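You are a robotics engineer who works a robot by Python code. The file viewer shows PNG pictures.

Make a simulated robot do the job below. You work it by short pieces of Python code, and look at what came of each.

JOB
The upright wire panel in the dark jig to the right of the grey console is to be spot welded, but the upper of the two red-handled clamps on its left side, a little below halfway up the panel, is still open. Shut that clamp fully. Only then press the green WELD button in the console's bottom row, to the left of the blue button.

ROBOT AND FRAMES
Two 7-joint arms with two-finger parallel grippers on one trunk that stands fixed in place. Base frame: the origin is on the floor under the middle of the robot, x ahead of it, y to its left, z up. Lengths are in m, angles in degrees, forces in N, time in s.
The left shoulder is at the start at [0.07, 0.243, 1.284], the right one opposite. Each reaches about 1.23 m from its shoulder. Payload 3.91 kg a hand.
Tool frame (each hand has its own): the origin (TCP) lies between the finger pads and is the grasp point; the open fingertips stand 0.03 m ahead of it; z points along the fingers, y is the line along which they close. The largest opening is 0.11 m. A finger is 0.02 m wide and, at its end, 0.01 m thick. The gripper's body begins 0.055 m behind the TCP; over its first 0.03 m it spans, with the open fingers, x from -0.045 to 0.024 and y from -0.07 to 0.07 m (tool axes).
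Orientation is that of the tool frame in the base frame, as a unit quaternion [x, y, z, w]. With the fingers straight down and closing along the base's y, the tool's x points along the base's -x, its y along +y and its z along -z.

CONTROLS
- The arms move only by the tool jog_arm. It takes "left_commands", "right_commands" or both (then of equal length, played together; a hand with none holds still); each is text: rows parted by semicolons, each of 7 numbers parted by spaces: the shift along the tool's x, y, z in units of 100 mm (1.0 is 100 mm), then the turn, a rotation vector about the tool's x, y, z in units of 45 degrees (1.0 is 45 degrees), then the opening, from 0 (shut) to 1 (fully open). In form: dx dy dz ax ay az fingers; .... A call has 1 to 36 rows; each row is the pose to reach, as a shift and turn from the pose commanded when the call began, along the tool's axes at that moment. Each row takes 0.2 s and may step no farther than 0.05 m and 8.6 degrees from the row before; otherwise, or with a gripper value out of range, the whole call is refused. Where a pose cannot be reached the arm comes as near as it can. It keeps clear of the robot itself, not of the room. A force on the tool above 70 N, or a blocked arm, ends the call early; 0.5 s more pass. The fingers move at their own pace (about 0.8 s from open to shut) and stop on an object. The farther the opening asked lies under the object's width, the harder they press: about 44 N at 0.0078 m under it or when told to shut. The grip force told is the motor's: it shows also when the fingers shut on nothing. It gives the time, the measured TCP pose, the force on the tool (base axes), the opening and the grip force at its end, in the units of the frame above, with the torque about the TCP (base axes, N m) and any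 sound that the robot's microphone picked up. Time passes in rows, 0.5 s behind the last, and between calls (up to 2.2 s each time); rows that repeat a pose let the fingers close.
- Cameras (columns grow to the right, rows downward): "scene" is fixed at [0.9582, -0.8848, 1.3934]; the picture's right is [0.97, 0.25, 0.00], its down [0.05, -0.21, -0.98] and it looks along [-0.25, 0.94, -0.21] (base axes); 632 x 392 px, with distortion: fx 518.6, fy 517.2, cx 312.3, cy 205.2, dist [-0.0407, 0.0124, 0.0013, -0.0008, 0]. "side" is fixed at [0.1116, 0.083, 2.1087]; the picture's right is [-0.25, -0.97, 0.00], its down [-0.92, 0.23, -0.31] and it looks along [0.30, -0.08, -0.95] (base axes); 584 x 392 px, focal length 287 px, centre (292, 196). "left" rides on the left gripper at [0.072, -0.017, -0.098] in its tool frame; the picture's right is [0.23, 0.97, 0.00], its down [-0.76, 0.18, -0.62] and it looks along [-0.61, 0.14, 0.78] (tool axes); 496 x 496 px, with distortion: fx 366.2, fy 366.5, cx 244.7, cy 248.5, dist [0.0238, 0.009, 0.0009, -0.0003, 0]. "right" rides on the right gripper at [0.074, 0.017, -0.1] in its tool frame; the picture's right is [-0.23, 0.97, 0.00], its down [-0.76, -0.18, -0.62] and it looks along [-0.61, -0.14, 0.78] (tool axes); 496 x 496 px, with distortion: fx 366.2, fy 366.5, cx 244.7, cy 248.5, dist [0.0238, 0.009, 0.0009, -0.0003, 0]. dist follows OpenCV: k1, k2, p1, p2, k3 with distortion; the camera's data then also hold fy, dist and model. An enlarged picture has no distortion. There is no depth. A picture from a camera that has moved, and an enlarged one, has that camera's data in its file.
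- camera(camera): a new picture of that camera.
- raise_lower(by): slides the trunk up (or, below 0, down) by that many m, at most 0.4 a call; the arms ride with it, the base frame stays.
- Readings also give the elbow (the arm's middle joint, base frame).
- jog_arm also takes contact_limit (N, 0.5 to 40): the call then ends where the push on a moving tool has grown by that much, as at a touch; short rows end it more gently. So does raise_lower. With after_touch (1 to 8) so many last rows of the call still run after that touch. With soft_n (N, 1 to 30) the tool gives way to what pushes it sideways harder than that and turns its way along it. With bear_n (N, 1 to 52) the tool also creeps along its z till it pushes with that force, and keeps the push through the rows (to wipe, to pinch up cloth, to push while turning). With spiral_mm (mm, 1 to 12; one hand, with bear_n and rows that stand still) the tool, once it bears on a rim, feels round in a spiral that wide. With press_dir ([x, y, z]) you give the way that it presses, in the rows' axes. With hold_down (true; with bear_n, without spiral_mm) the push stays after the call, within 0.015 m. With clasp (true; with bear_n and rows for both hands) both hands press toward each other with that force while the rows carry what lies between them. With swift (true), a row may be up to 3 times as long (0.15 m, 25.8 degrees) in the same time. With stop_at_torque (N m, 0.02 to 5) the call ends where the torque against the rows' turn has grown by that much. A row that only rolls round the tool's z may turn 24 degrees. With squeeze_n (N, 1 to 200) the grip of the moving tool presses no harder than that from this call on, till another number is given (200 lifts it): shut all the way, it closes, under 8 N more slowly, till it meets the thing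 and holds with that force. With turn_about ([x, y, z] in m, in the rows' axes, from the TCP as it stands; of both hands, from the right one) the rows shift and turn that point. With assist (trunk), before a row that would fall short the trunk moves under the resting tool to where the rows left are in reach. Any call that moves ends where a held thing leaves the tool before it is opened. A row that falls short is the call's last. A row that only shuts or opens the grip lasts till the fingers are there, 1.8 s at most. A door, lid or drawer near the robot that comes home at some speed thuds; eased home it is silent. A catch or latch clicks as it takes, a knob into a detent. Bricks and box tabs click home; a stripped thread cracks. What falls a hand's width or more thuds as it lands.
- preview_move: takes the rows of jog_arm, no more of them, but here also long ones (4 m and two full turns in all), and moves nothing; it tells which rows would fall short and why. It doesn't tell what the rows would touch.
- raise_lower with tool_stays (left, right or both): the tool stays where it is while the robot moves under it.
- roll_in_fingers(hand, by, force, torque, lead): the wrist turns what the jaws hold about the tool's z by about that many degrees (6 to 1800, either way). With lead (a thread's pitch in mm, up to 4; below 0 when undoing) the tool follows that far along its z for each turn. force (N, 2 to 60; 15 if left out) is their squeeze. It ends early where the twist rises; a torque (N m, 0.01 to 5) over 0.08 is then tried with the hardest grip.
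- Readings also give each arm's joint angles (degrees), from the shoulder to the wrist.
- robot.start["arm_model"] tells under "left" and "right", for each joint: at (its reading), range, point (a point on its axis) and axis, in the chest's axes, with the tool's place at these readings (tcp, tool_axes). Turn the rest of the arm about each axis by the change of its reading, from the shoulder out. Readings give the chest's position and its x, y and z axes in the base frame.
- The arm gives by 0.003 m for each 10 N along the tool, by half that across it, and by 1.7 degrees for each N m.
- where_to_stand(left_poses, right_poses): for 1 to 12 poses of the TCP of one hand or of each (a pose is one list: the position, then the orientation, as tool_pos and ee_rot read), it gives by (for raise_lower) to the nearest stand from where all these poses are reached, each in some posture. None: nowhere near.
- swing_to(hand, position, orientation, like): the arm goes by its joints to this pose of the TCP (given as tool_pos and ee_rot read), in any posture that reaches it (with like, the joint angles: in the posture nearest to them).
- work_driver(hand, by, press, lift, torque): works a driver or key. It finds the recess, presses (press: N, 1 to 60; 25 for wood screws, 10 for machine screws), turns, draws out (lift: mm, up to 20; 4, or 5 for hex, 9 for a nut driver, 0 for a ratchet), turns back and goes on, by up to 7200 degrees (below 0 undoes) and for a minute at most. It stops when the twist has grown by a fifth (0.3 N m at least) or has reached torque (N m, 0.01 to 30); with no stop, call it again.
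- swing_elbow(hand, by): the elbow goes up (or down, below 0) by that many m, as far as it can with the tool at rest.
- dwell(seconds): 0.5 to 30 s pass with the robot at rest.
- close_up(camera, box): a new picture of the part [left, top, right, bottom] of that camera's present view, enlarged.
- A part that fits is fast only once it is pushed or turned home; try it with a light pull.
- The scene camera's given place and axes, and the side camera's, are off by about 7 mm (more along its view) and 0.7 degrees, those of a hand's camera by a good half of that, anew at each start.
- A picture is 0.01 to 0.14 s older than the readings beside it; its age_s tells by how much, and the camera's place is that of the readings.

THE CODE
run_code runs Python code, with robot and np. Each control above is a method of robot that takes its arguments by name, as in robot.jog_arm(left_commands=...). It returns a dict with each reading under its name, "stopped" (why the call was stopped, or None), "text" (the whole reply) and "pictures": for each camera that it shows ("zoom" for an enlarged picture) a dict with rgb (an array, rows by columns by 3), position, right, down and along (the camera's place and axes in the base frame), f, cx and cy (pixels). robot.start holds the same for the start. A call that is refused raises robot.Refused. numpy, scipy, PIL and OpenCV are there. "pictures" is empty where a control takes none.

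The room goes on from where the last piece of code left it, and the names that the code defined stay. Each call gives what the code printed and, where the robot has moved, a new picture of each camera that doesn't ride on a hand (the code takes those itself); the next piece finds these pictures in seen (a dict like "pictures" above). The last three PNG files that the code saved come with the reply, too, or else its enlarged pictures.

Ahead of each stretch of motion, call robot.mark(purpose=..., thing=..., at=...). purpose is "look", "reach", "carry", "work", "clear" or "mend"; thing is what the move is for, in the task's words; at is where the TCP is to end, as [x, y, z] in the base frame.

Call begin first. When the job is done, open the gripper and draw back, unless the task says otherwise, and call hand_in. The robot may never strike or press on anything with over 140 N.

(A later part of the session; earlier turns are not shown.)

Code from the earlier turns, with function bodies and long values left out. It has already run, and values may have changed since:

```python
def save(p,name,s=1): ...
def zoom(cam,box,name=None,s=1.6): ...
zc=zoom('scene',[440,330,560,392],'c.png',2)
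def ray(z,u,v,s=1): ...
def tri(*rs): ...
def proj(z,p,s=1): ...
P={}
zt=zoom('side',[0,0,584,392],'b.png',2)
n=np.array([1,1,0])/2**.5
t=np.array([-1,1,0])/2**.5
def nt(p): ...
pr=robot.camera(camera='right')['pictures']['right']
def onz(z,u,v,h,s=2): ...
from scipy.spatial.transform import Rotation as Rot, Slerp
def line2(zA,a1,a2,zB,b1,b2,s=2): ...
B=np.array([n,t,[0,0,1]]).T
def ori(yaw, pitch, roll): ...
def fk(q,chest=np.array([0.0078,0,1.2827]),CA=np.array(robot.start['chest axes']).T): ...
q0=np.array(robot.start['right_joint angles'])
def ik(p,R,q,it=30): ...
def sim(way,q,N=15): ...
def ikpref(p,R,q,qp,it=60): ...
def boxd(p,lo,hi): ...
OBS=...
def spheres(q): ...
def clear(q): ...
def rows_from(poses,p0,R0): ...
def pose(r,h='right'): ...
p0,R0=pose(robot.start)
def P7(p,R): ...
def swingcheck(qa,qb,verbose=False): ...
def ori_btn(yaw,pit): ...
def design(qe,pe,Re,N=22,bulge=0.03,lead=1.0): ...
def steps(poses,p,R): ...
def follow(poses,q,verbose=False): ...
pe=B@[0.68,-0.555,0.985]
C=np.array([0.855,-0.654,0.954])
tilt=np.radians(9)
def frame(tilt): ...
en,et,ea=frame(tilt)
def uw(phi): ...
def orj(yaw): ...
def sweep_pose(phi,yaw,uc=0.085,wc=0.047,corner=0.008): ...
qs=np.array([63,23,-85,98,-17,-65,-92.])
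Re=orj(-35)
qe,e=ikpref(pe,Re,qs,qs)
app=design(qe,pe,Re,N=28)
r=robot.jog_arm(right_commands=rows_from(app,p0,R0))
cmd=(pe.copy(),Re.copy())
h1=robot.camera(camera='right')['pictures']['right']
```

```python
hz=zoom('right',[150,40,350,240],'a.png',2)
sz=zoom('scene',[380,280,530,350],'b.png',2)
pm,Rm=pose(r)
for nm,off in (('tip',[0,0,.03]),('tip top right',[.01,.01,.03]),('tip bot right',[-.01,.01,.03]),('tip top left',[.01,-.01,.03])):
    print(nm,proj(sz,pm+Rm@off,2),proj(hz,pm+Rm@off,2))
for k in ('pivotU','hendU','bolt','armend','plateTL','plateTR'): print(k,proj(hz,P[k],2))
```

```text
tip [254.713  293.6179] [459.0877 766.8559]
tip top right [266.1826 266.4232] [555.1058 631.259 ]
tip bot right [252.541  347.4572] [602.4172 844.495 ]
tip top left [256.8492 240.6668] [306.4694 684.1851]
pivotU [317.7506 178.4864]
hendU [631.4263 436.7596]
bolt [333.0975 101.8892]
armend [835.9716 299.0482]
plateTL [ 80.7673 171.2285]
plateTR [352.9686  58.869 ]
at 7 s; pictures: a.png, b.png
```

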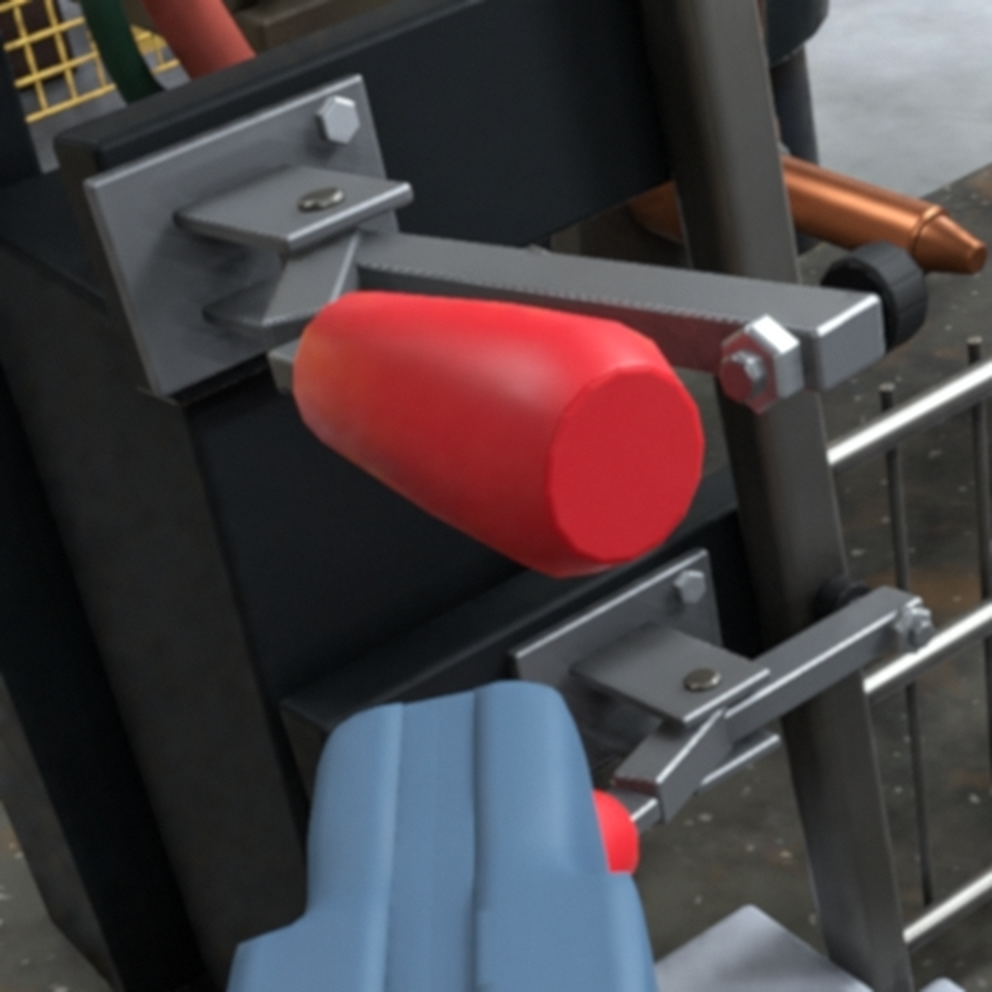

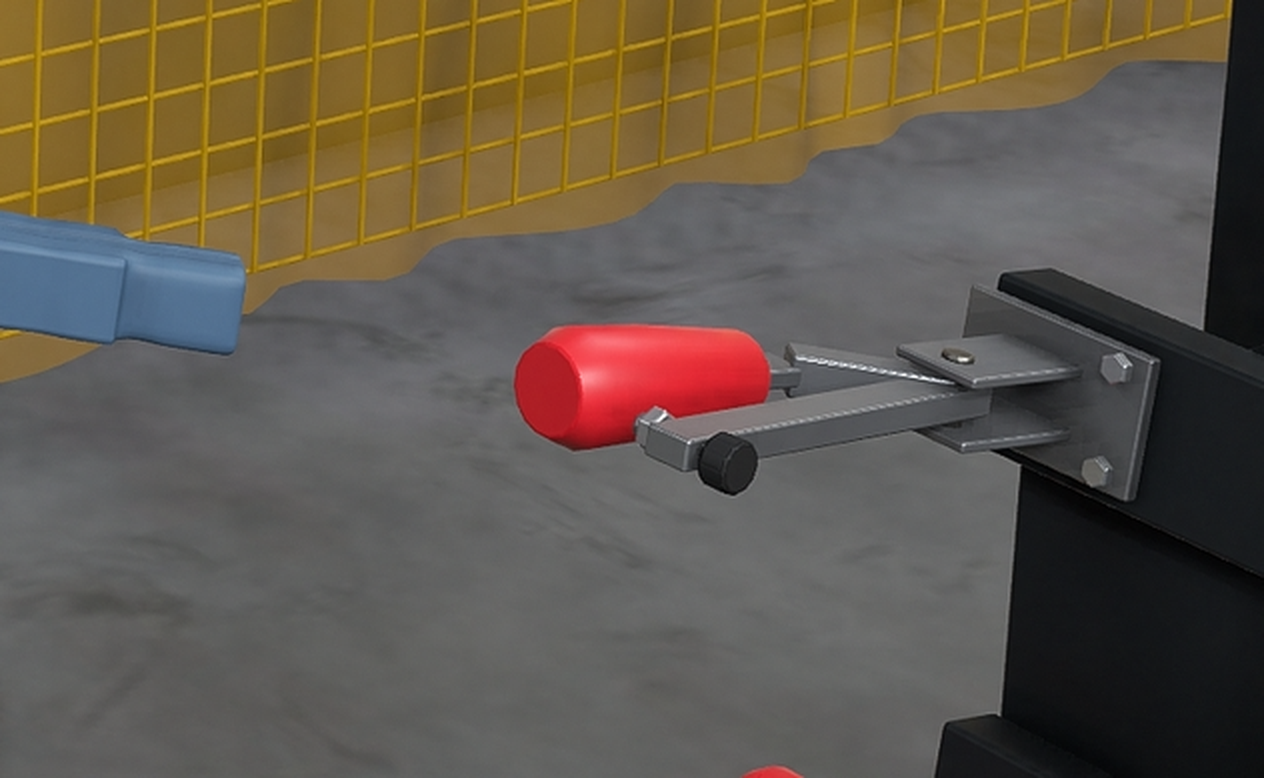

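```python
feat={'pivot':((321,198),(957,355)),'hend':((626,463),(548,389)),'bolt':((338,119),(1116,368)),'plateTL':((88,182),(975,287)),'plateTR':((360,76),(1157,361)),'armend':((848,314),(675,432))}
Q={}
for k,(a,b) in feat.items():
    p1,e1=tri(ray(hz,*a,2),ray(sz,*b,2))
    p2,e2=tri(ray(hz,a[0]-5,a[1]-25,2),ray(sz,b[0]+12,b[1]-7,2))
    Q[k]=nt(p2);print(k,nt(p1),e1,nt(p2),e2)
p2,e2=tri(ray(hz,701-5,680-25,2),ray(zc,702+12,556-7,2));print('pivotL',nt(p2),e2)
d=Q['pivot']-nt(p2);print(np.degrees(np.arctan2(d[0],d[2])))
```

```text
pivot [ 0.8542 -0.6525  0.9648] [0.0004, 0.0004] [ 0.8567 -0.654   0.9671] [0.0009, 0.0009]
hend [ 0.7474 -0.6253  0.97  ] [0.0007, 0.0007] [ 0.7497 -0.6266  0.9717] [0.0006, 0.0006]
bolt [ 0.8836 -0.6748  0.9634] [0.0004, 0.0004] [ 0.886  -0.6763  0.9659] [0.001, 0.001]
plateTL [ 0.8873 -0.6295  0.9672] [0.0009, 0.0009] [ 0.8897 -0.631   0.9696] [0.0014, 0.0014]
plateTR [ 0.8877 -0.6828  0.9672] [0.0002, 0.0002] [ 0.89   -0.6843  0.9697] [0.0009, 0.0009]
armend [ 0.7502 -0.6617  0.9727] [0.0002, 0.0002] [ 0.7525 -0.6631  0.9745] [0.0003, 0.0003]
pivotL [ 0.8412 -0.7112  0.8539] [0.0022, 0.0022]
7.762350983615502
at 7 s; pictures: none, as the robot has not moved
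```

```python
C=np.array([0.8545,-0.654,0.9543]);tilt=np.radians(8.7);en,et,ea=frame(tilt)
def yawof(f): return -35+27*np.clip((85-f)/85,0,1)
def sp(f): return sweep_pose(f,yawof(f),0.085,0.048)
pA=sp(92)[0]; pB=sp(86)[0]
# curved lead-in that ends along the arc
ctrl=pA+(pA-pB)*1.5-n*0.012
ps=[]
for s in (0.2,0.42,0.64,0.84,1.0):
    ps.append(((1-s)**2*cmd[0]+2*s*(1-s)*ctrl+s*s*pA,cmd[1],0))
ps+=[sp(f) for f in (88,84,80,75,69,63,57,51,45,39,33,28,23,19,16)]
for p,R,g in ps: print(nt(p),nt(p+R@[0,0.01,0.03]))
print(steps(ps,*cmd),robot.preview_move(right_commands=rows_from(ps,*cmd))['text'])
robot.mark(purpose='work',thing='upper red-handled clamp',at=[float(x) for x in ps[-1][0]])
r=robot.jog_arm(right_commands=rows_from(ps,*cmd));print(r['text'])
if not r['stopped']: cmd=ps[-1][:2]
print(nt(pose(r)[0]),nt(np.array(r['right_wrist_force'])))
h2=robot.camera(camera='right')['pictures']['right'];save(h2,'a.png',2)
sz2=zoom('scene',[430,280,570,370],'b.png',2)
```

```text
[ 0.7045 -0.5594  0.9792] [ 0.7232 -0.5848  0.9763]
[ 0.7257 -0.5646  0.9745] [ 0.7443 -0.59    0.9715]
[ 0.7408 -0.5699  0.9714] [ 0.7594 -0.5953  0.9684]
[ 0.7493 -0.5751  0.97  ] [ 0.7679 -0.6005  0.9671]
[ 0.7524 -0.5793  0.9699] [ 0.771  -0.6047  0.967 ]
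[ 0.7491 -0.5852  0.9704] [ 0.7677 -0.6106  0.9676]
[ 0.7461 -0.5915  0.9709] [ 0.7649 -0.6168  0.968 ]
[ 0.7431 -0.5983  0.9713] [ 0.7624 -0.6232  0.9684]
[ 0.74   -0.607   0.9718] [ 0.76   -0.6313  0.9688]
[ 0.7373 -0.6178  0.9722] [ 0.7581 -0.6414  0.9691]
[ 0.7356 -0.6287  0.9725] [ 0.7572 -0.6516  0.9692]
[ 0.735  -0.6397  0.9726] [ 0.7573 -0.6618  0.9692]
[ 0.7355 -0.6506  0.9725] [ 0.7585 -0.672   0.969 ]
[ 0.7371 -0.6614  0.9723] [ 0.7608 -0.682   0.9686]
[ 0.7397 -0.6719  0.9719] [ 0.7641 -0.6917  0.9681]
[ 0.7433 -0.682   0.9713] [ 0.7683 -0.701   0.9675]
[ 0.7471 -0.6901  0.9707] [ 0.7726 -0.7084  0.9668]
[ 0.7515 -0.6979  0.9701] [ 0.7775 -0.7154  0.9661]
[ 0.7554 -0.7037  0.9695] [ 0.7818 -0.7207  0.9654]
[ 0.7586 -0.7079  0.969 ] [ 0.7853 -0.7244  0.9649]
(np.float64(0.0256), np.float64(1.91)) every row is in reach
t: 11.1
left_tool_pos: [0.4288, 0.1521, 0.7689]
left_ee_rot: [0.0, 1.0, 0.0, -0.001]
left_wrist_force: [0.5, -1.3, 0.4]
left_wrist_torque: [0.0, 0.03, -0.01]
left_width: 0.1101
left_gripper_force: 0.0
left_joint angles: [-5.1, 23.4, -27.6, 132.9, 19.8, -115.3, 40.1]
left_elbow: [0.0577, 0.442, 0.7796]
right_tool_pos: [1.0374, 0.0344, 0.9713]
right_ee_rot: [0.725, 0.219, 0.632, -0.165]
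right_wrist_force: [-0.1, -0.7, 0.5]
right_wrist_torque: [0.0, 0.0, -0.01]
right_width: 0.0002
right_gripper_force: 34.3
right_joint angles: [59.4, 22.7, -70.8, 76.3, -6.2, -18.8, -113.4]
right_elbow: [0.5177, -0.4206, 1.0332]
right joints allow a turn about the tool's z of: [200.0, -150.0]
trunk travel left (down, up): [-0.729, 0.211]
chest position: [0.0106, 0.0, 1.2836]
chest axes: [[1.0, -0.0001, -0.0076], [0.0001, 1.0, -0.0005], [0.0076, 0.0005, 1.0]]
[ 0.7579 -0.7092  0.9713] [-0.5657 -0.4243  0.5   ]
at 11 s; pictures: scene, side, a.png, b.png
```

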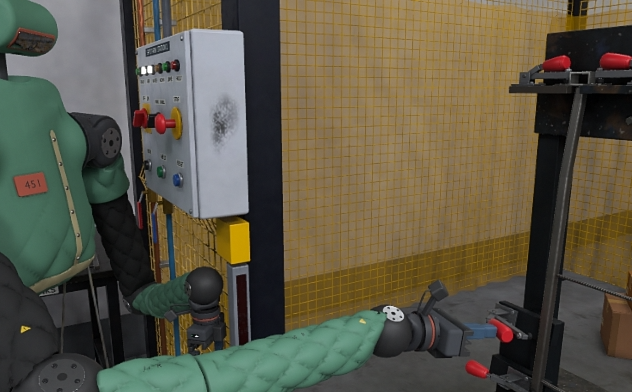

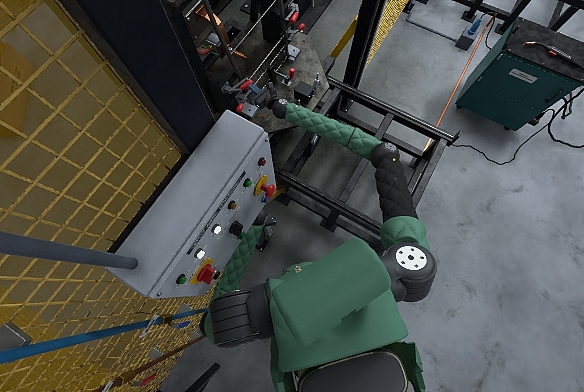

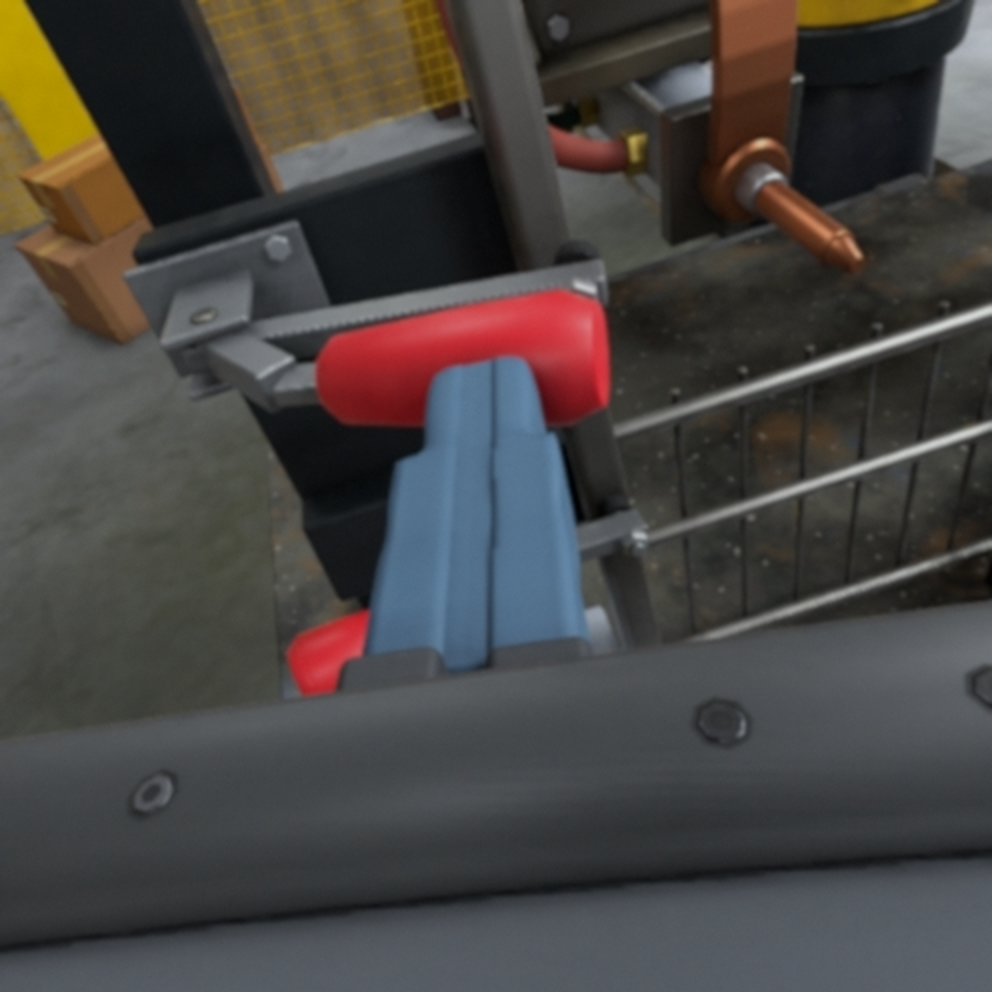

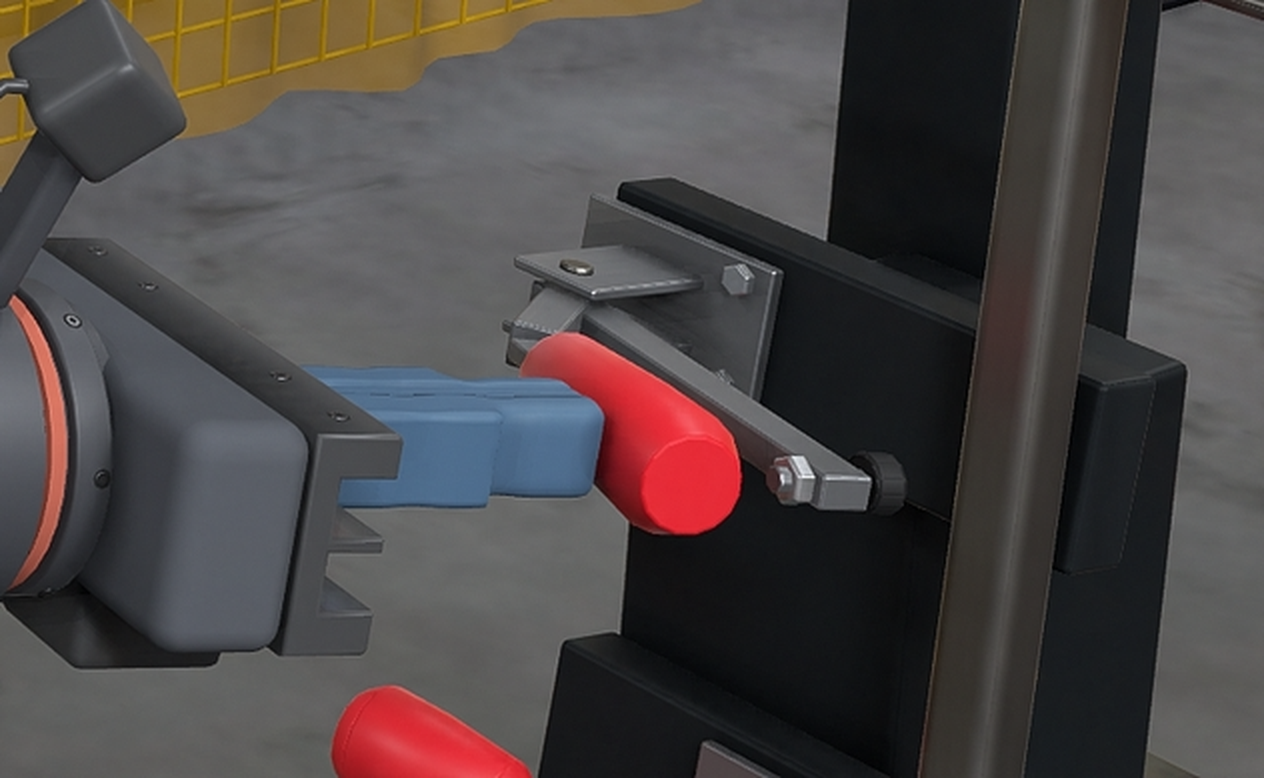

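```python
ps=[sp(f) for f in (14,12,10,8,6,4,2,0,-1.5,-3,-4.5,-6)]
robot.mark(purpose='work',thing='upper red-handled clamp',at=[float(x) for x in sp(0)[0]])
r=robot.jog_arm(right_commands=rows_from(ps,*cmd),contact_limit=38);print(r['text'])
print(nt(pose(r)[0]),nt(np.array(r['right_wrist_force'])),[nt(sp(f)[0]) for f in (4,0,-6)])
h3=robot.camera(camera='right')['pictures']['right'];save(h3,'a.png',2)
sz3=zoom('scene',[430,280,570,370],'b.png',2)
sd3=zoom('side',[205,65,275,125],'c.png',2)
```

```text
t: 13.8
left_tool_pos: [0.4289, 0.1518, 0.7695]
left_ee_rot: [0.0, 1.0, 0.0, -0.001]
left_wrist_force: [0.6, -0.2, -0.2]
left_wrist_torque: [0.01, 0.01, -0.02]
left_width: 0.1101
left_gripper_force: 0.0
left_joint angles: [-5.1, 23.4, -27.6, 132.9, 19.8, -115.3, 40.1]
left_elbow: [0.0577, 0.442, 0.7796]
right_tool_pos: [1.0695, 0.0365, 0.9678]
right_ee_rot: [0.716, 0.247, 0.621, -0.201]
right_wrist_force: [-13.2, -5.6, 1.5]
right_wrist_torque: [0.02, 0.03, 0.08]
right_width: 0.0002
right_gripper_force: 33.6
right_joint angles: [63.5, 20.9, -75.2, 67.9, -2.6, -8.4, -112.5]
right_elbow: [0.5389, -0.4014, 1.0587]
right joints allow a turn about the tool's z of: [270.0, -170.0]
trunk travel left (down, up): [-0.729, 0.211]
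chest position: [0.0078, 0.0001, 1.2821]
chest axes: [[1.0, -0.0004, -0.0063], [0.0004, 1.0, 0.0001], [0.0063, -0.0001, 1.0]]
heard: click
[ 0.7821 -0.7304  0.9678] [-13.2936   5.374    1.5   ] [array([ 0.7733, -0.7227,  0.9667]), array([ 0.7788, -0.7269,  0.9659]), array([ 0.7878, -0.7315,  0.9645])]
at 14 s; pictures: scene, side, a.png, b.png, c.png
```

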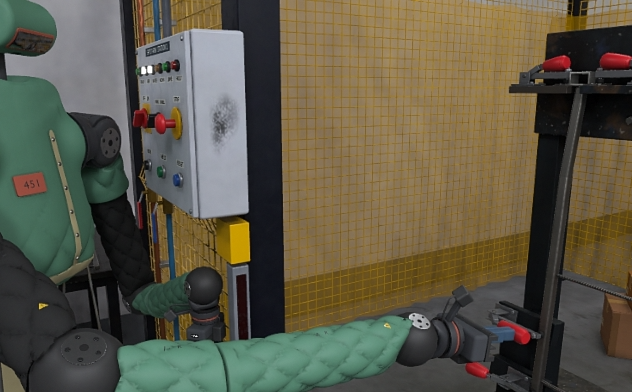

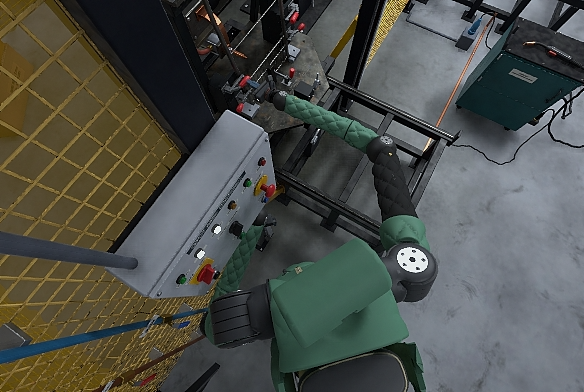

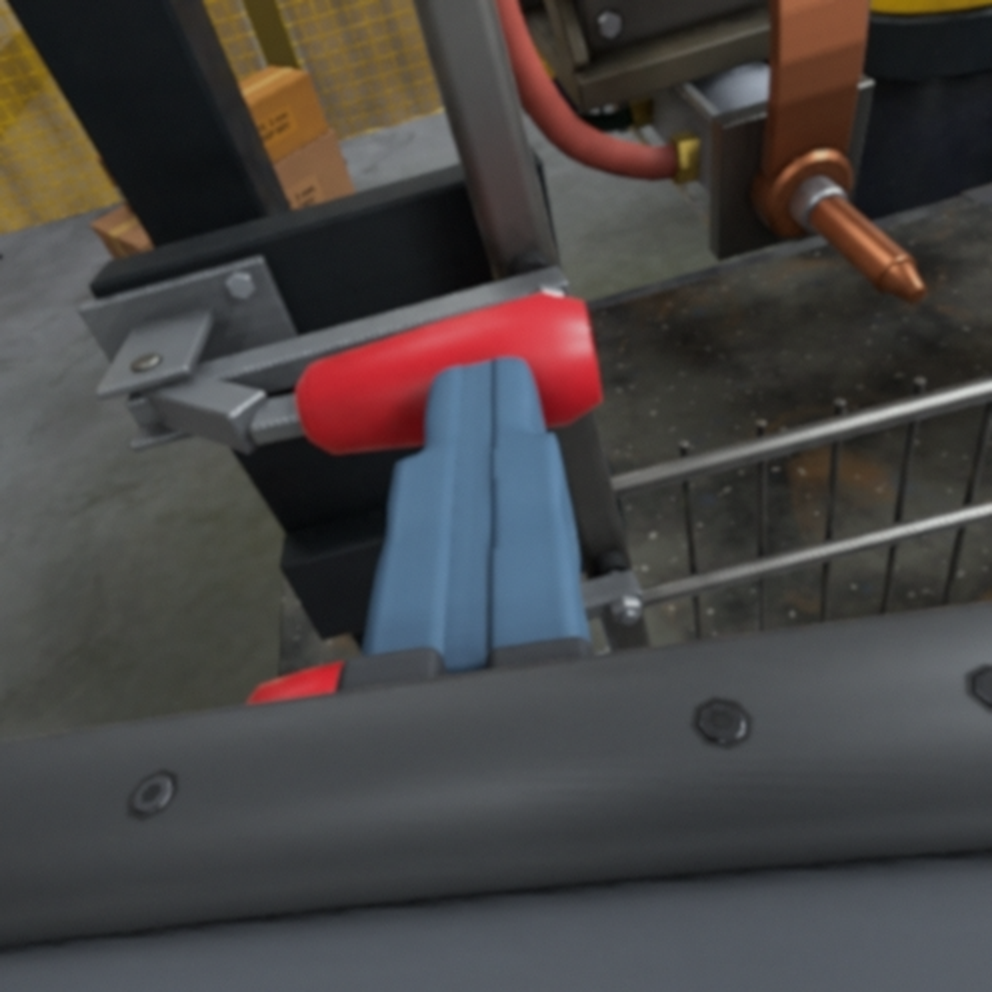

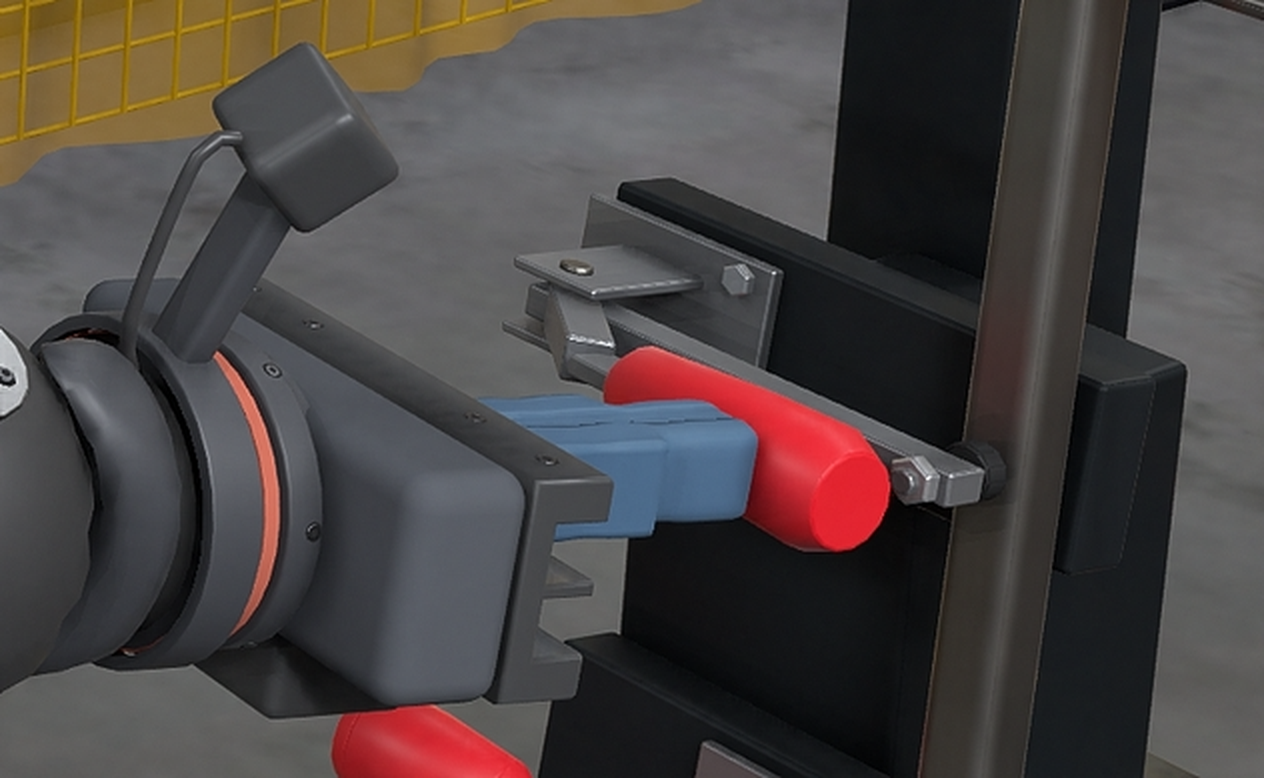

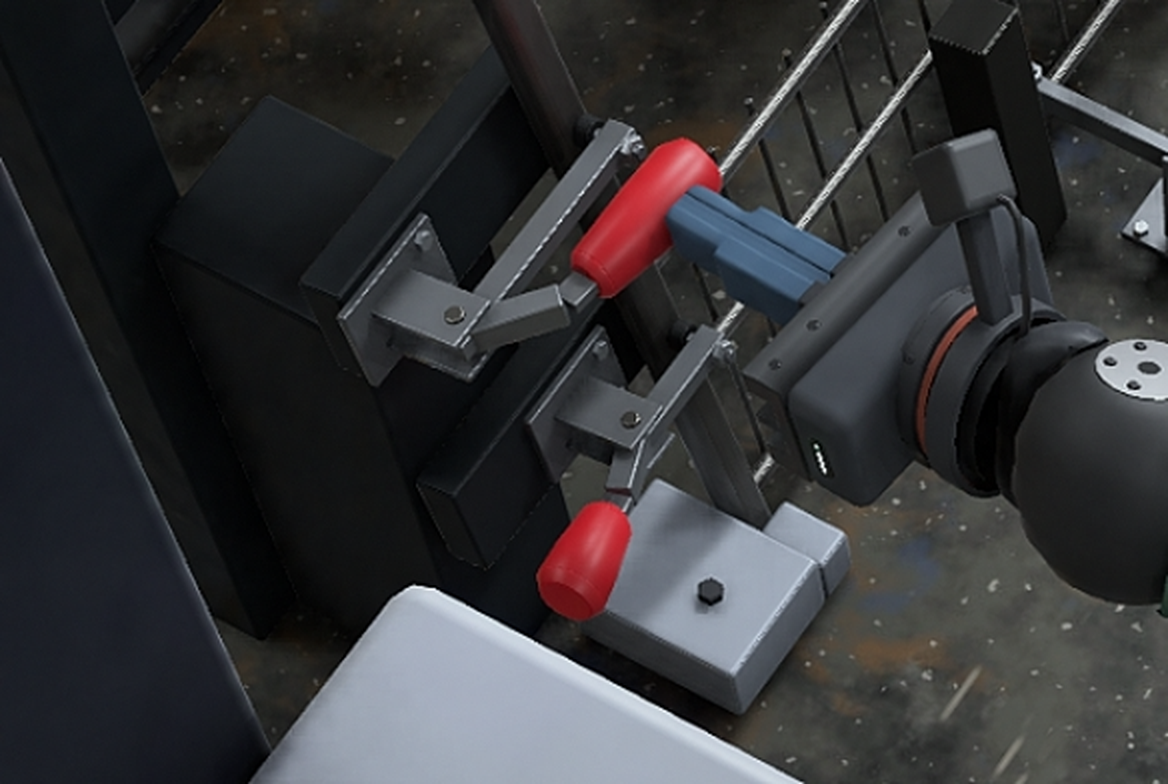

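```python
def on_clamp(z,u,v,h,du=12,dv=-7):
    o,d=ray(z,u+du,v+dv,2);o=nt(o);d=nt(d);p=o+d*((C+h*ea-o)@ea)/(d@ea);return p
a=on_clamp(sz3,955,468,0.0045)-C;print(a,'deg from shut',np.degrees(np.arctan2(-a@en,-a@et)))
cmd=ps[-1][:2]
qn=np.array(r['right_joint angles'])
OBS.pop('jig');OBS.pop('table');OBS.pop('top')
OBS['lefthand']=([0.33,-0.28,0.72],[0.48,-0.1,1.025]);OBS['blue']=([0.345,-0.236,1.195],[0.37,-0.2,1.23]);OBS['sel']=([0.32,-0.11,1.31],[0.37,-0.055,1.36])
Rb=ori_btn(40,-45)
G=np.array([0.3482,-0.0826,1.2114])
edge=np.array([-0.009,0,0.029])
def btn_pose(dn,dt=0,dz=0): return B@(G+[dn,dt,dz])-Rb@edge
ppre=btn_pose(-0.022,-0.012,-0.02);print(nt(ppre))
from scipy.interpolate import CubicSpline
from scipy.spatial.transform import RotationSpline
def spline(keys,N,ease=True):
    Pp=np.array([k[0] for k in keys]);Rs=Rot.from_matrix([k[1] for k in keys])
    L=np.r_[0,np.cumsum(np.linalg.norm(np.diff(Pp,axis=0),axis=1)+0.15*(Rs[:-1].inv()*Rs[1:]).magnitude())]
    cs=CubicSpline(L,Pp,bc_type='natural');rsn=RotationSpline(L,Rs)
    w=np.minimum(1,np.minimum(np.arange(1,N+1)/2.5,np.arange(N,0,-1)/3.5)) if ease else np.ones(N)
    s=np.cumsum(w)/w.sum()*L[-1]
    return [(cs(x),rsn(min(x,L[-1])).as_matrix(),0) for x in s]
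keys=[cmd,(B@[0.68,-0.70,0.985],ori(-4,4,180)),(B@[0.42,-0.54,1.07],ori(14,-20,180)),(B@[0.285,-0.30,1.13],ori_btn(34,-40)),(ppre,Rb)]
print([np.degrees(Rot.from_matrix(ori(y,p,180).T@ori_btn(y,p)).as_rotvec()).round() for y,p in ((34,-40),(40,-45))])
keys[2]=(keys[2][0],keys[2][1]@Rot.from_euler('z',np.sign(Rot.from_matrix(ori(40,-45,180).T@Rb).as_rotvec()[2])*18,degrees=True).as_matrix())
back=spline(keys,26)
print(steps(back,*cmd))
q=qn
for p,R,g in back:
    q,e=ik(p,R,q);c=clear(q);k=min(c,key=c.get);print(q.round(0),'%.3f'%e,nt(p).round(3),'wr',fk(q)[2][5].round(2),'elb',fk(q)[2][3].round(2),k,c[k])
print(robot.preview_move(right_commands=rows_from(back+[(btn_pose(-0.01),Rb,0),(btn_pose(0.012),Rb,0)],*cmd))['text'])
```

```text
[ 0.0021 -0.1025  0.0042] deg from shut -0.7812561363763821
[ 0.3029 -0.1051  1.175 ]
[array([  0.,   0., -46.]), array([  0.,   0., -50.])]
(np.float64(0.0437), np.float64(4.92))
[  63.   21.  -75.   68.   -3.   -7. -113.] 0.000 [ 0.772 -0.727  0.967] wr [ 0.91 -0.08  0.99] elb [ 0.53 -0.41  1.05] post 0.33
[  60.   25.  -73.   74.   -4.   -8. -113.] 0.000 [ 0.741 -0.719  0.973] wr [ 0.88 -0.1   1.  ] elb [ 0.52 -0.44  1.04] post 0.331
[  58.   29.  -70.   81.   -5.   -8. -113.] 0.000 [ 0.702 -0.707  0.98 ] wr [ 0.85 -0.13  1.  ] elb [ 0.49 -0.47  1.03] post 0.316
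[  55.   32.  -68.   87.   -6.   -8. -113.] 0.000 [ 0.665 -0.695  0.988] wr [ 0.82 -0.15  1.  ] elb [ 0.47 -0.5   1.02] post 0.301
[  51.   35.  -65.   92.   -8.   -7. -113.] 0.000 [ 0.63  -0.681  0.997] wr [ 0.79 -0.17  1.  ] elb [ 0.44 -0.53  1.01] post 0.289
[  47.   38.  -61.   97.  -10.   -5. -114.] 0.000 [ 0.597 -0.666  1.007] wr [ 0.76 -0.18  1.  ] elb [ 0.41 -0.55  0.99] post 0.276
[  43.   39.  -57.  101.  -12.   -3. -115.] 0.000 [ 0.565 -0.649  1.017] wr [ 0.73 -0.2   1.  ] elb [ 0.39 -0.56  0.98] post 0.263
[  39.   41.  -53.  105.  -14.   -1. -117.] 0.000 [ 0.535 -0.631  1.028] wr [ 0.7  -0.21  1.  ] elb [ 0.36 -0.57  0.96] post 0.248
[  34.   42.  -49.  109.  -16.    2. -118.] 0.000 [ 0.506 -0.612  1.038] wr [ 0.67 -0.22  1.01] elb [ 0.33 -0.58  0.95] post 0.232
[  30.   42.  -45.  113.  -18.    5. -121.] 0.000 [ 0.479 -0.591  1.049] wr [ 0.65 -0.23  1.01] elb [ 0.3  -0.58  0.93] post 0.214
[  25.   42.  -41.  116.  -20.    8. -123.] 0.000 [ 0.452 -0.569  1.058] wr [ 0.62 -0.23  1.01] elb [ 0.27 -0.58  0.91] post 0.192
[  20.   41.  -37.  119.  -21.   11. -126.] 0.000 [ 0.426 -0.546  1.068] wr [ 0.59 -0.24  1.01] elb [ 0.24 -0.58  0.9 ] post 0.169
[  16.   40.  -33.  122.  -22.   14. -130.] 0.000 [ 0.401 -0.521  1.077] wr [ 0.57 -0.24  1.  ] elb [ 0.22 -0.57  0.88] post 0.146
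[  11.   39.  -30.  125.  -23.   17. -133.] 0.000 [ 0.377 -0.495  1.085] wr [ 0.54 -0.24  1.  ] elb [ 0.19 -0.56  0.86] post 0.126
[   8.   37.  -28.  128.  -24.   21. -136.] 0.000 [ 0.354 -0.467  1.092] wr [ 0.51 -0.23  1.  ] elb [ 0.16 -0.55  0.85] console 0.107
[   4.   35.  -26.  130.  -26.   23. -140.] 0.000 [ 0.334 -0.438  1.099] wr [ 0.49 -0.22  1.  ] elb [ 0.14 -0.54  0.84] console 0.081
[   1.   34.  -26.  133.  -27.   26. -143.] 0.000 [ 0.317 -0.407  1.107] wr [ 0.46 -0.21  1.  ] elb [ 0.11 -0.53  0.83] console 0.061
[  -1.   32.  -26.  135.  -28.   27. -146.] 0.000 [ 0.302 -0.374  1.114] wr [ 0.44 -0.2   1.  ] elb [ 0.1  -0.51  0.82] console 0.05
[  -3.   30.  -28.  138.  -30.   28. -149.] 0.000 [ 0.291 -0.339  1.121] wr [ 0.41 -0.18  1.  ] elb [ 0.08 -0.5   0.81] console 0.052
[  -4.   28.  -31.  140.  -32.   28. -151.] 0.000 [ 0.285 -0.302  1.13 ] wr [ 0.39 -0.15  1.01] elb [ 0.07 -0.48  0.8 ] console 0.052
[  -4.   27.  -35.  141.  -35.   26. -152.] 0.000 [ 0.283 -0.263  1.138] wr [ 0.36 -0.13  1.01] elb [ 0.07 -0.46  0.79] lefthand 0.052
[  -3.   24.  -40.  143.  -38.   24. -154.] 0.000 [ 0.286 -0.222  1.148] wr [ 0.34 -0.09  1.02] elb [ 0.07 -0.44  0.78] blue 0.04
[  -2.   22.  -46.  143.  -42.   21. -155.] 0.000 [ 0.291 -0.179  1.158] wr [ 0.32 -0.06  1.03] elb [ 0.08 -0.42  0.77] blue 0.028
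[  -0.   19.  -51.  143.  -45.   18. -156.] 0.000 [ 0.296 -0.142  1.166] wr [ 0.3  -0.03  1.03] elb [ 0.09 -0.39  0.76] blue 0.026
[   1.   18.  -55.  143.  -47.   16. -156.] 0.000 [ 0.301 -0.118  1.172] wr [ 0.28 -0.    1.04] elb [ 0.1  -0.38  0.76] console 0.038
[   1.   17.  -57.  143.  -48.   16. -157.] 0.000 [ 0.303 -0.105  1.175] wr [0.28 0.01 1.04] elb [ 0.1  -0.37  0.76] console 0.036
every row is in reach
at 14 s; pictures: scene, side
```

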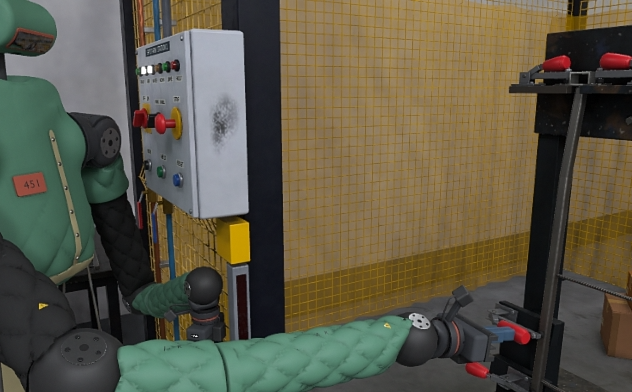

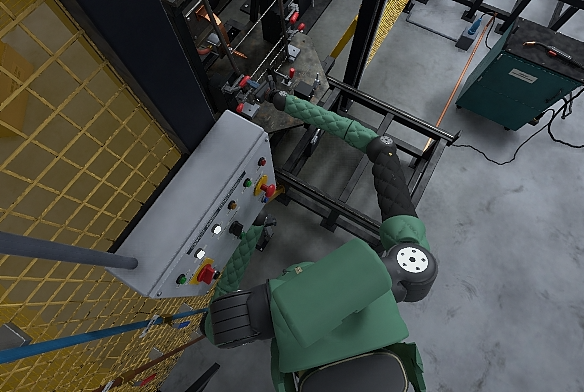

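```python
import cv2
def rayd(p,u,v,s=1):
    u=(u+.5)/s-.5; v=(v+.5)/s-.5
    K=np.array([[p['f'],0,p['cx']],[0,p.get('fy',p['f']),p['cy']],[0,0,1]])
    x,y=cv2.undistortPoints(np.array([[[u,v]]],float),K,np.array(p.get('dist',np.zeros(5))))[0,0]
    d=p['along']+p['right']*x+p['down']*y
    return np.array(p['position']),d/np.linalg.norm(d)
print('floor frame',tri(rayd(pr,148,338,1.6),ray(zt,779,228,2)),tri(rayd(pr,278,25,1.6),ray(zt,690,405,2)))
pc,Rc=B@[0.68,-0.70,0.985],ori(-4,4,180)
sl=Slerp([0,1],Rot.from_matrix([cmd[1],Rc]))
ps=[(cmd[0]+(pc-cmd[0])*s,sl(s).as_matrix(),0) for s in (0.15,0.45,0.78,1)]
robot.mark(purpose='clear',thing='upper red-handled clamp',at=[float(x) for x in pc])
r=robot.jog_arm(right_commands=rows_from(ps,*cmd));print(r['text']);cmd=(pc,Rc)
sz4=zoom('scene',[430,280,570,370],'b.png',2)
sd4=zoom('side',[205,65,275,125],'c.png',2)
```

```text
floor frame (array([ 1.0019, -0.7871,  0.5056]), [0.0154, 0.0154]) (array([ 0.5203, -0.33  ,  0.4927]), [0.0111, 0.0111])
t: 15.8
left_tool_pos: [0.4278, 0.1508, 0.7703]
left_ee_rot: [0.0, 1.0, 0.0, -0.001]
left_wrist_force: [-0.3, -1.0, -0.2]
left_wrist_torque: [0.03, -0.01, 0.0]
left_width: 0.1101
left_gripper_force: 0.0
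left_joint angles: [-5.1, 23.4, -27.6, 132.9, 19.8, -115.3, 40.1]
left_elbow: [0.0577, 0.442, 0.7796]
right_tool_pos: [0.9739, -0.0147, 0.99]
right_ee_rot: [0.684, 0.256, 0.64, -0.239]
right_wrist_force: [-0.3, 0.1, -0.6]
right_wrist_torque: [0.02, -0.02, 0.0]
right_width: 0.0002
right_gripper_force: 33.7
right_joint angles: [56.1, 31.7, -68.9, 86.5, -7.1, -9.2, -111.3]
right_elbow: [0.4768, -0.4987, 1.0286]
right joints allow a turn about the tool's z of: [280.0, -160.0]
trunk travel left (down, up): [-0.729, 0.211]
chest position: [0.0086, 0.0009, 1.2836]
chest axes: [[1.0, -0.0001, -0.0073], [0.0001, 1.0, 0.0002], [0.0073, -0.0002, 1.0]]
at 16 s; pictures: scene, side, b.png, c.png
```

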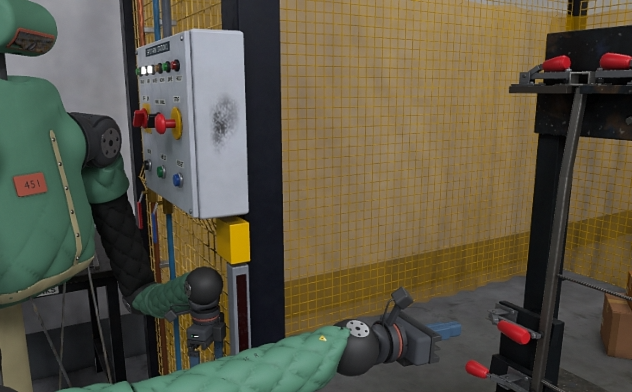

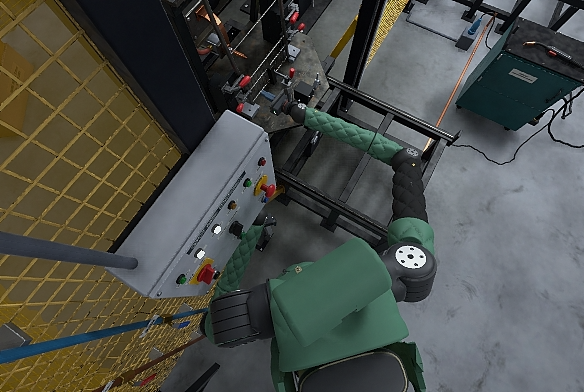

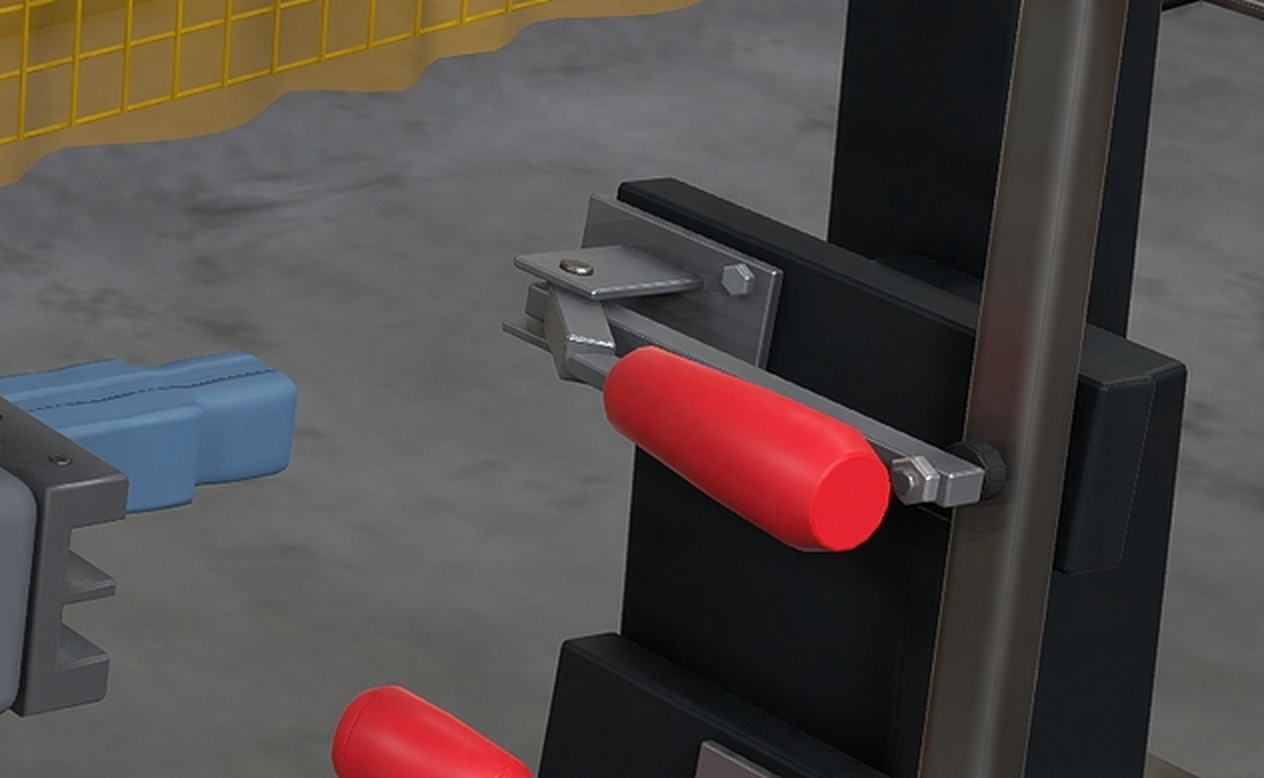

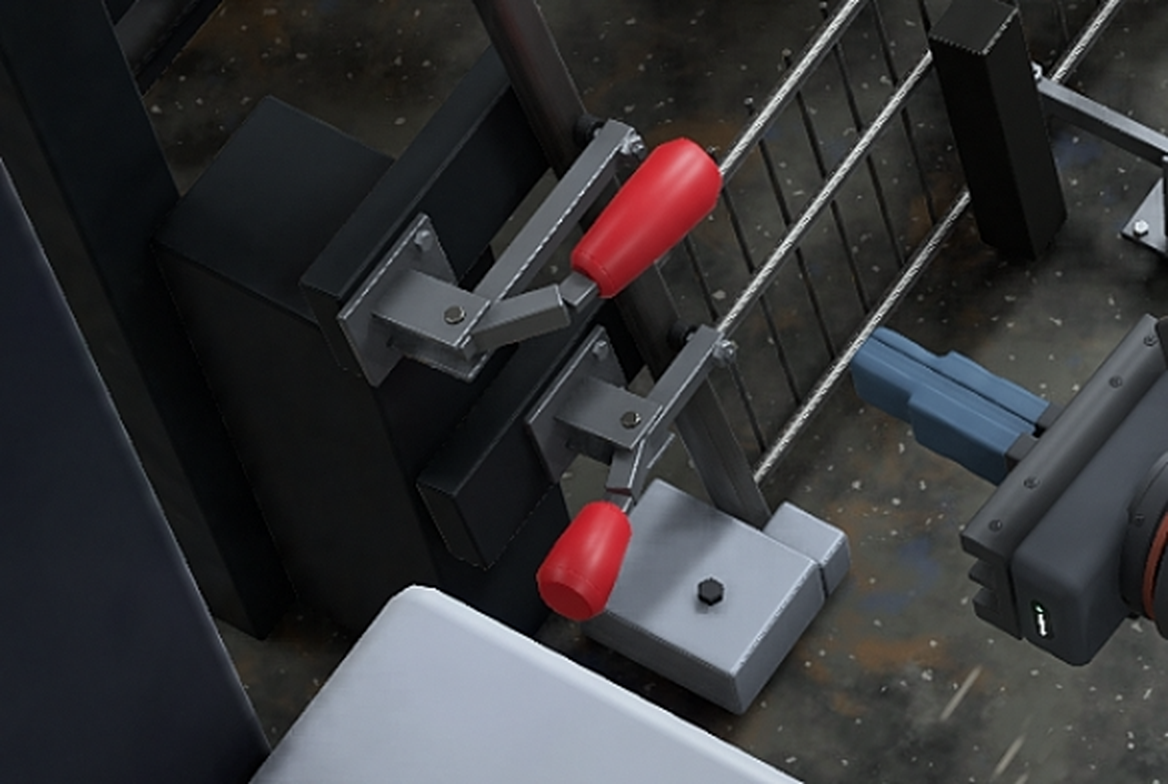

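```python
keys=[cmd]+keys[2:]
back=spline(keys,23)
print(steps(back,*cmd),follow(back,np.array(r['right_joint angles'])))
pv=robot.preview_move(right_commands=rows_from(back+[(btn_pose(-0.01),Rb,0),(btn_pose(0.012),Rb,0)],*cmd))['text'];print(pv)
if pv.startswith('every'):
    robot.mark(purpose='reach',thing='green WELD button',at=[float(x) for x in ppre])
    r=robot.jog_arm(right_commands=rows_from(back,*cmd));print(r['text'])
    if not r['stopped']: cmd=(ppre,Rb)
    print(nt(pose(r)[0]),nt(ppre))
    h5=robot.camera(camera='right')['pictures']['right'];save(h5,'a.png',2)
    sz5=zoom('scene',[120,140,225,205],'b.png',2)
    sd5=zoom('side',[160,140,320,300],'c.png',2)
```

```text
(np.float64(0.0441), np.float64(4.8)) (array([   0.,   16.,  -56.,  143.,  -49.,   16., -155.]), np.float64(0.0), np.float64(0.026), 6)
every row is in reach
t: 21.4
left_tool_pos: [0.4298, 0.1517, 0.7676]
left_ee_rot: [0.0, 1.0, 0.0, -0.001]
left_wrist_force: [-0.3, 0.5, 0.8]
left_wrist_torque: [0.0, -0.01, 0.0]
left_width: 0.1101
left_gripper_force: 0.0
left_joint angles: [-4.9, 23.3, -27.6, 132.4, 20.0, -115.3, 40.0]
left_elbow: [0.0585, 0.444, 0.7766]
right_tool_pos: [0.2867, 0.1413, 1.1753]
right_ee_rot: [0.148, 0.353, 0.881, -0.277]
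right_wrist_force: [0.4, 0.5, 0.1]
right_wrist_torque: [-0.05, -0.02, -0.04]
right_width: 0.0002
right_gripper_force: 33.9
right_joint angles: [-1.3, 15.1, -55.5, 143.2, -54.9, 17.4, -150.5]
right_elbow: [0.0771, -0.3528, 0.7513]
right joints allow a turn about the tool's z of: [360.0, -40.0]
trunk travel left (down, up): [-0.729, 0.211]
chest position: [0.0048, 0.002, 1.2838]
chest axes: [[1.0, 0.0, -0.0034], [0.0, 1.0, -0.0011], [0.0034, 0.0011, 1.0]]
[ 0.3026 -0.1028  1.1753] [ 0.3029 -0.1051  1.175 ]
at 21 s; pictures: scene, side, a.png, b.png, c.png
```

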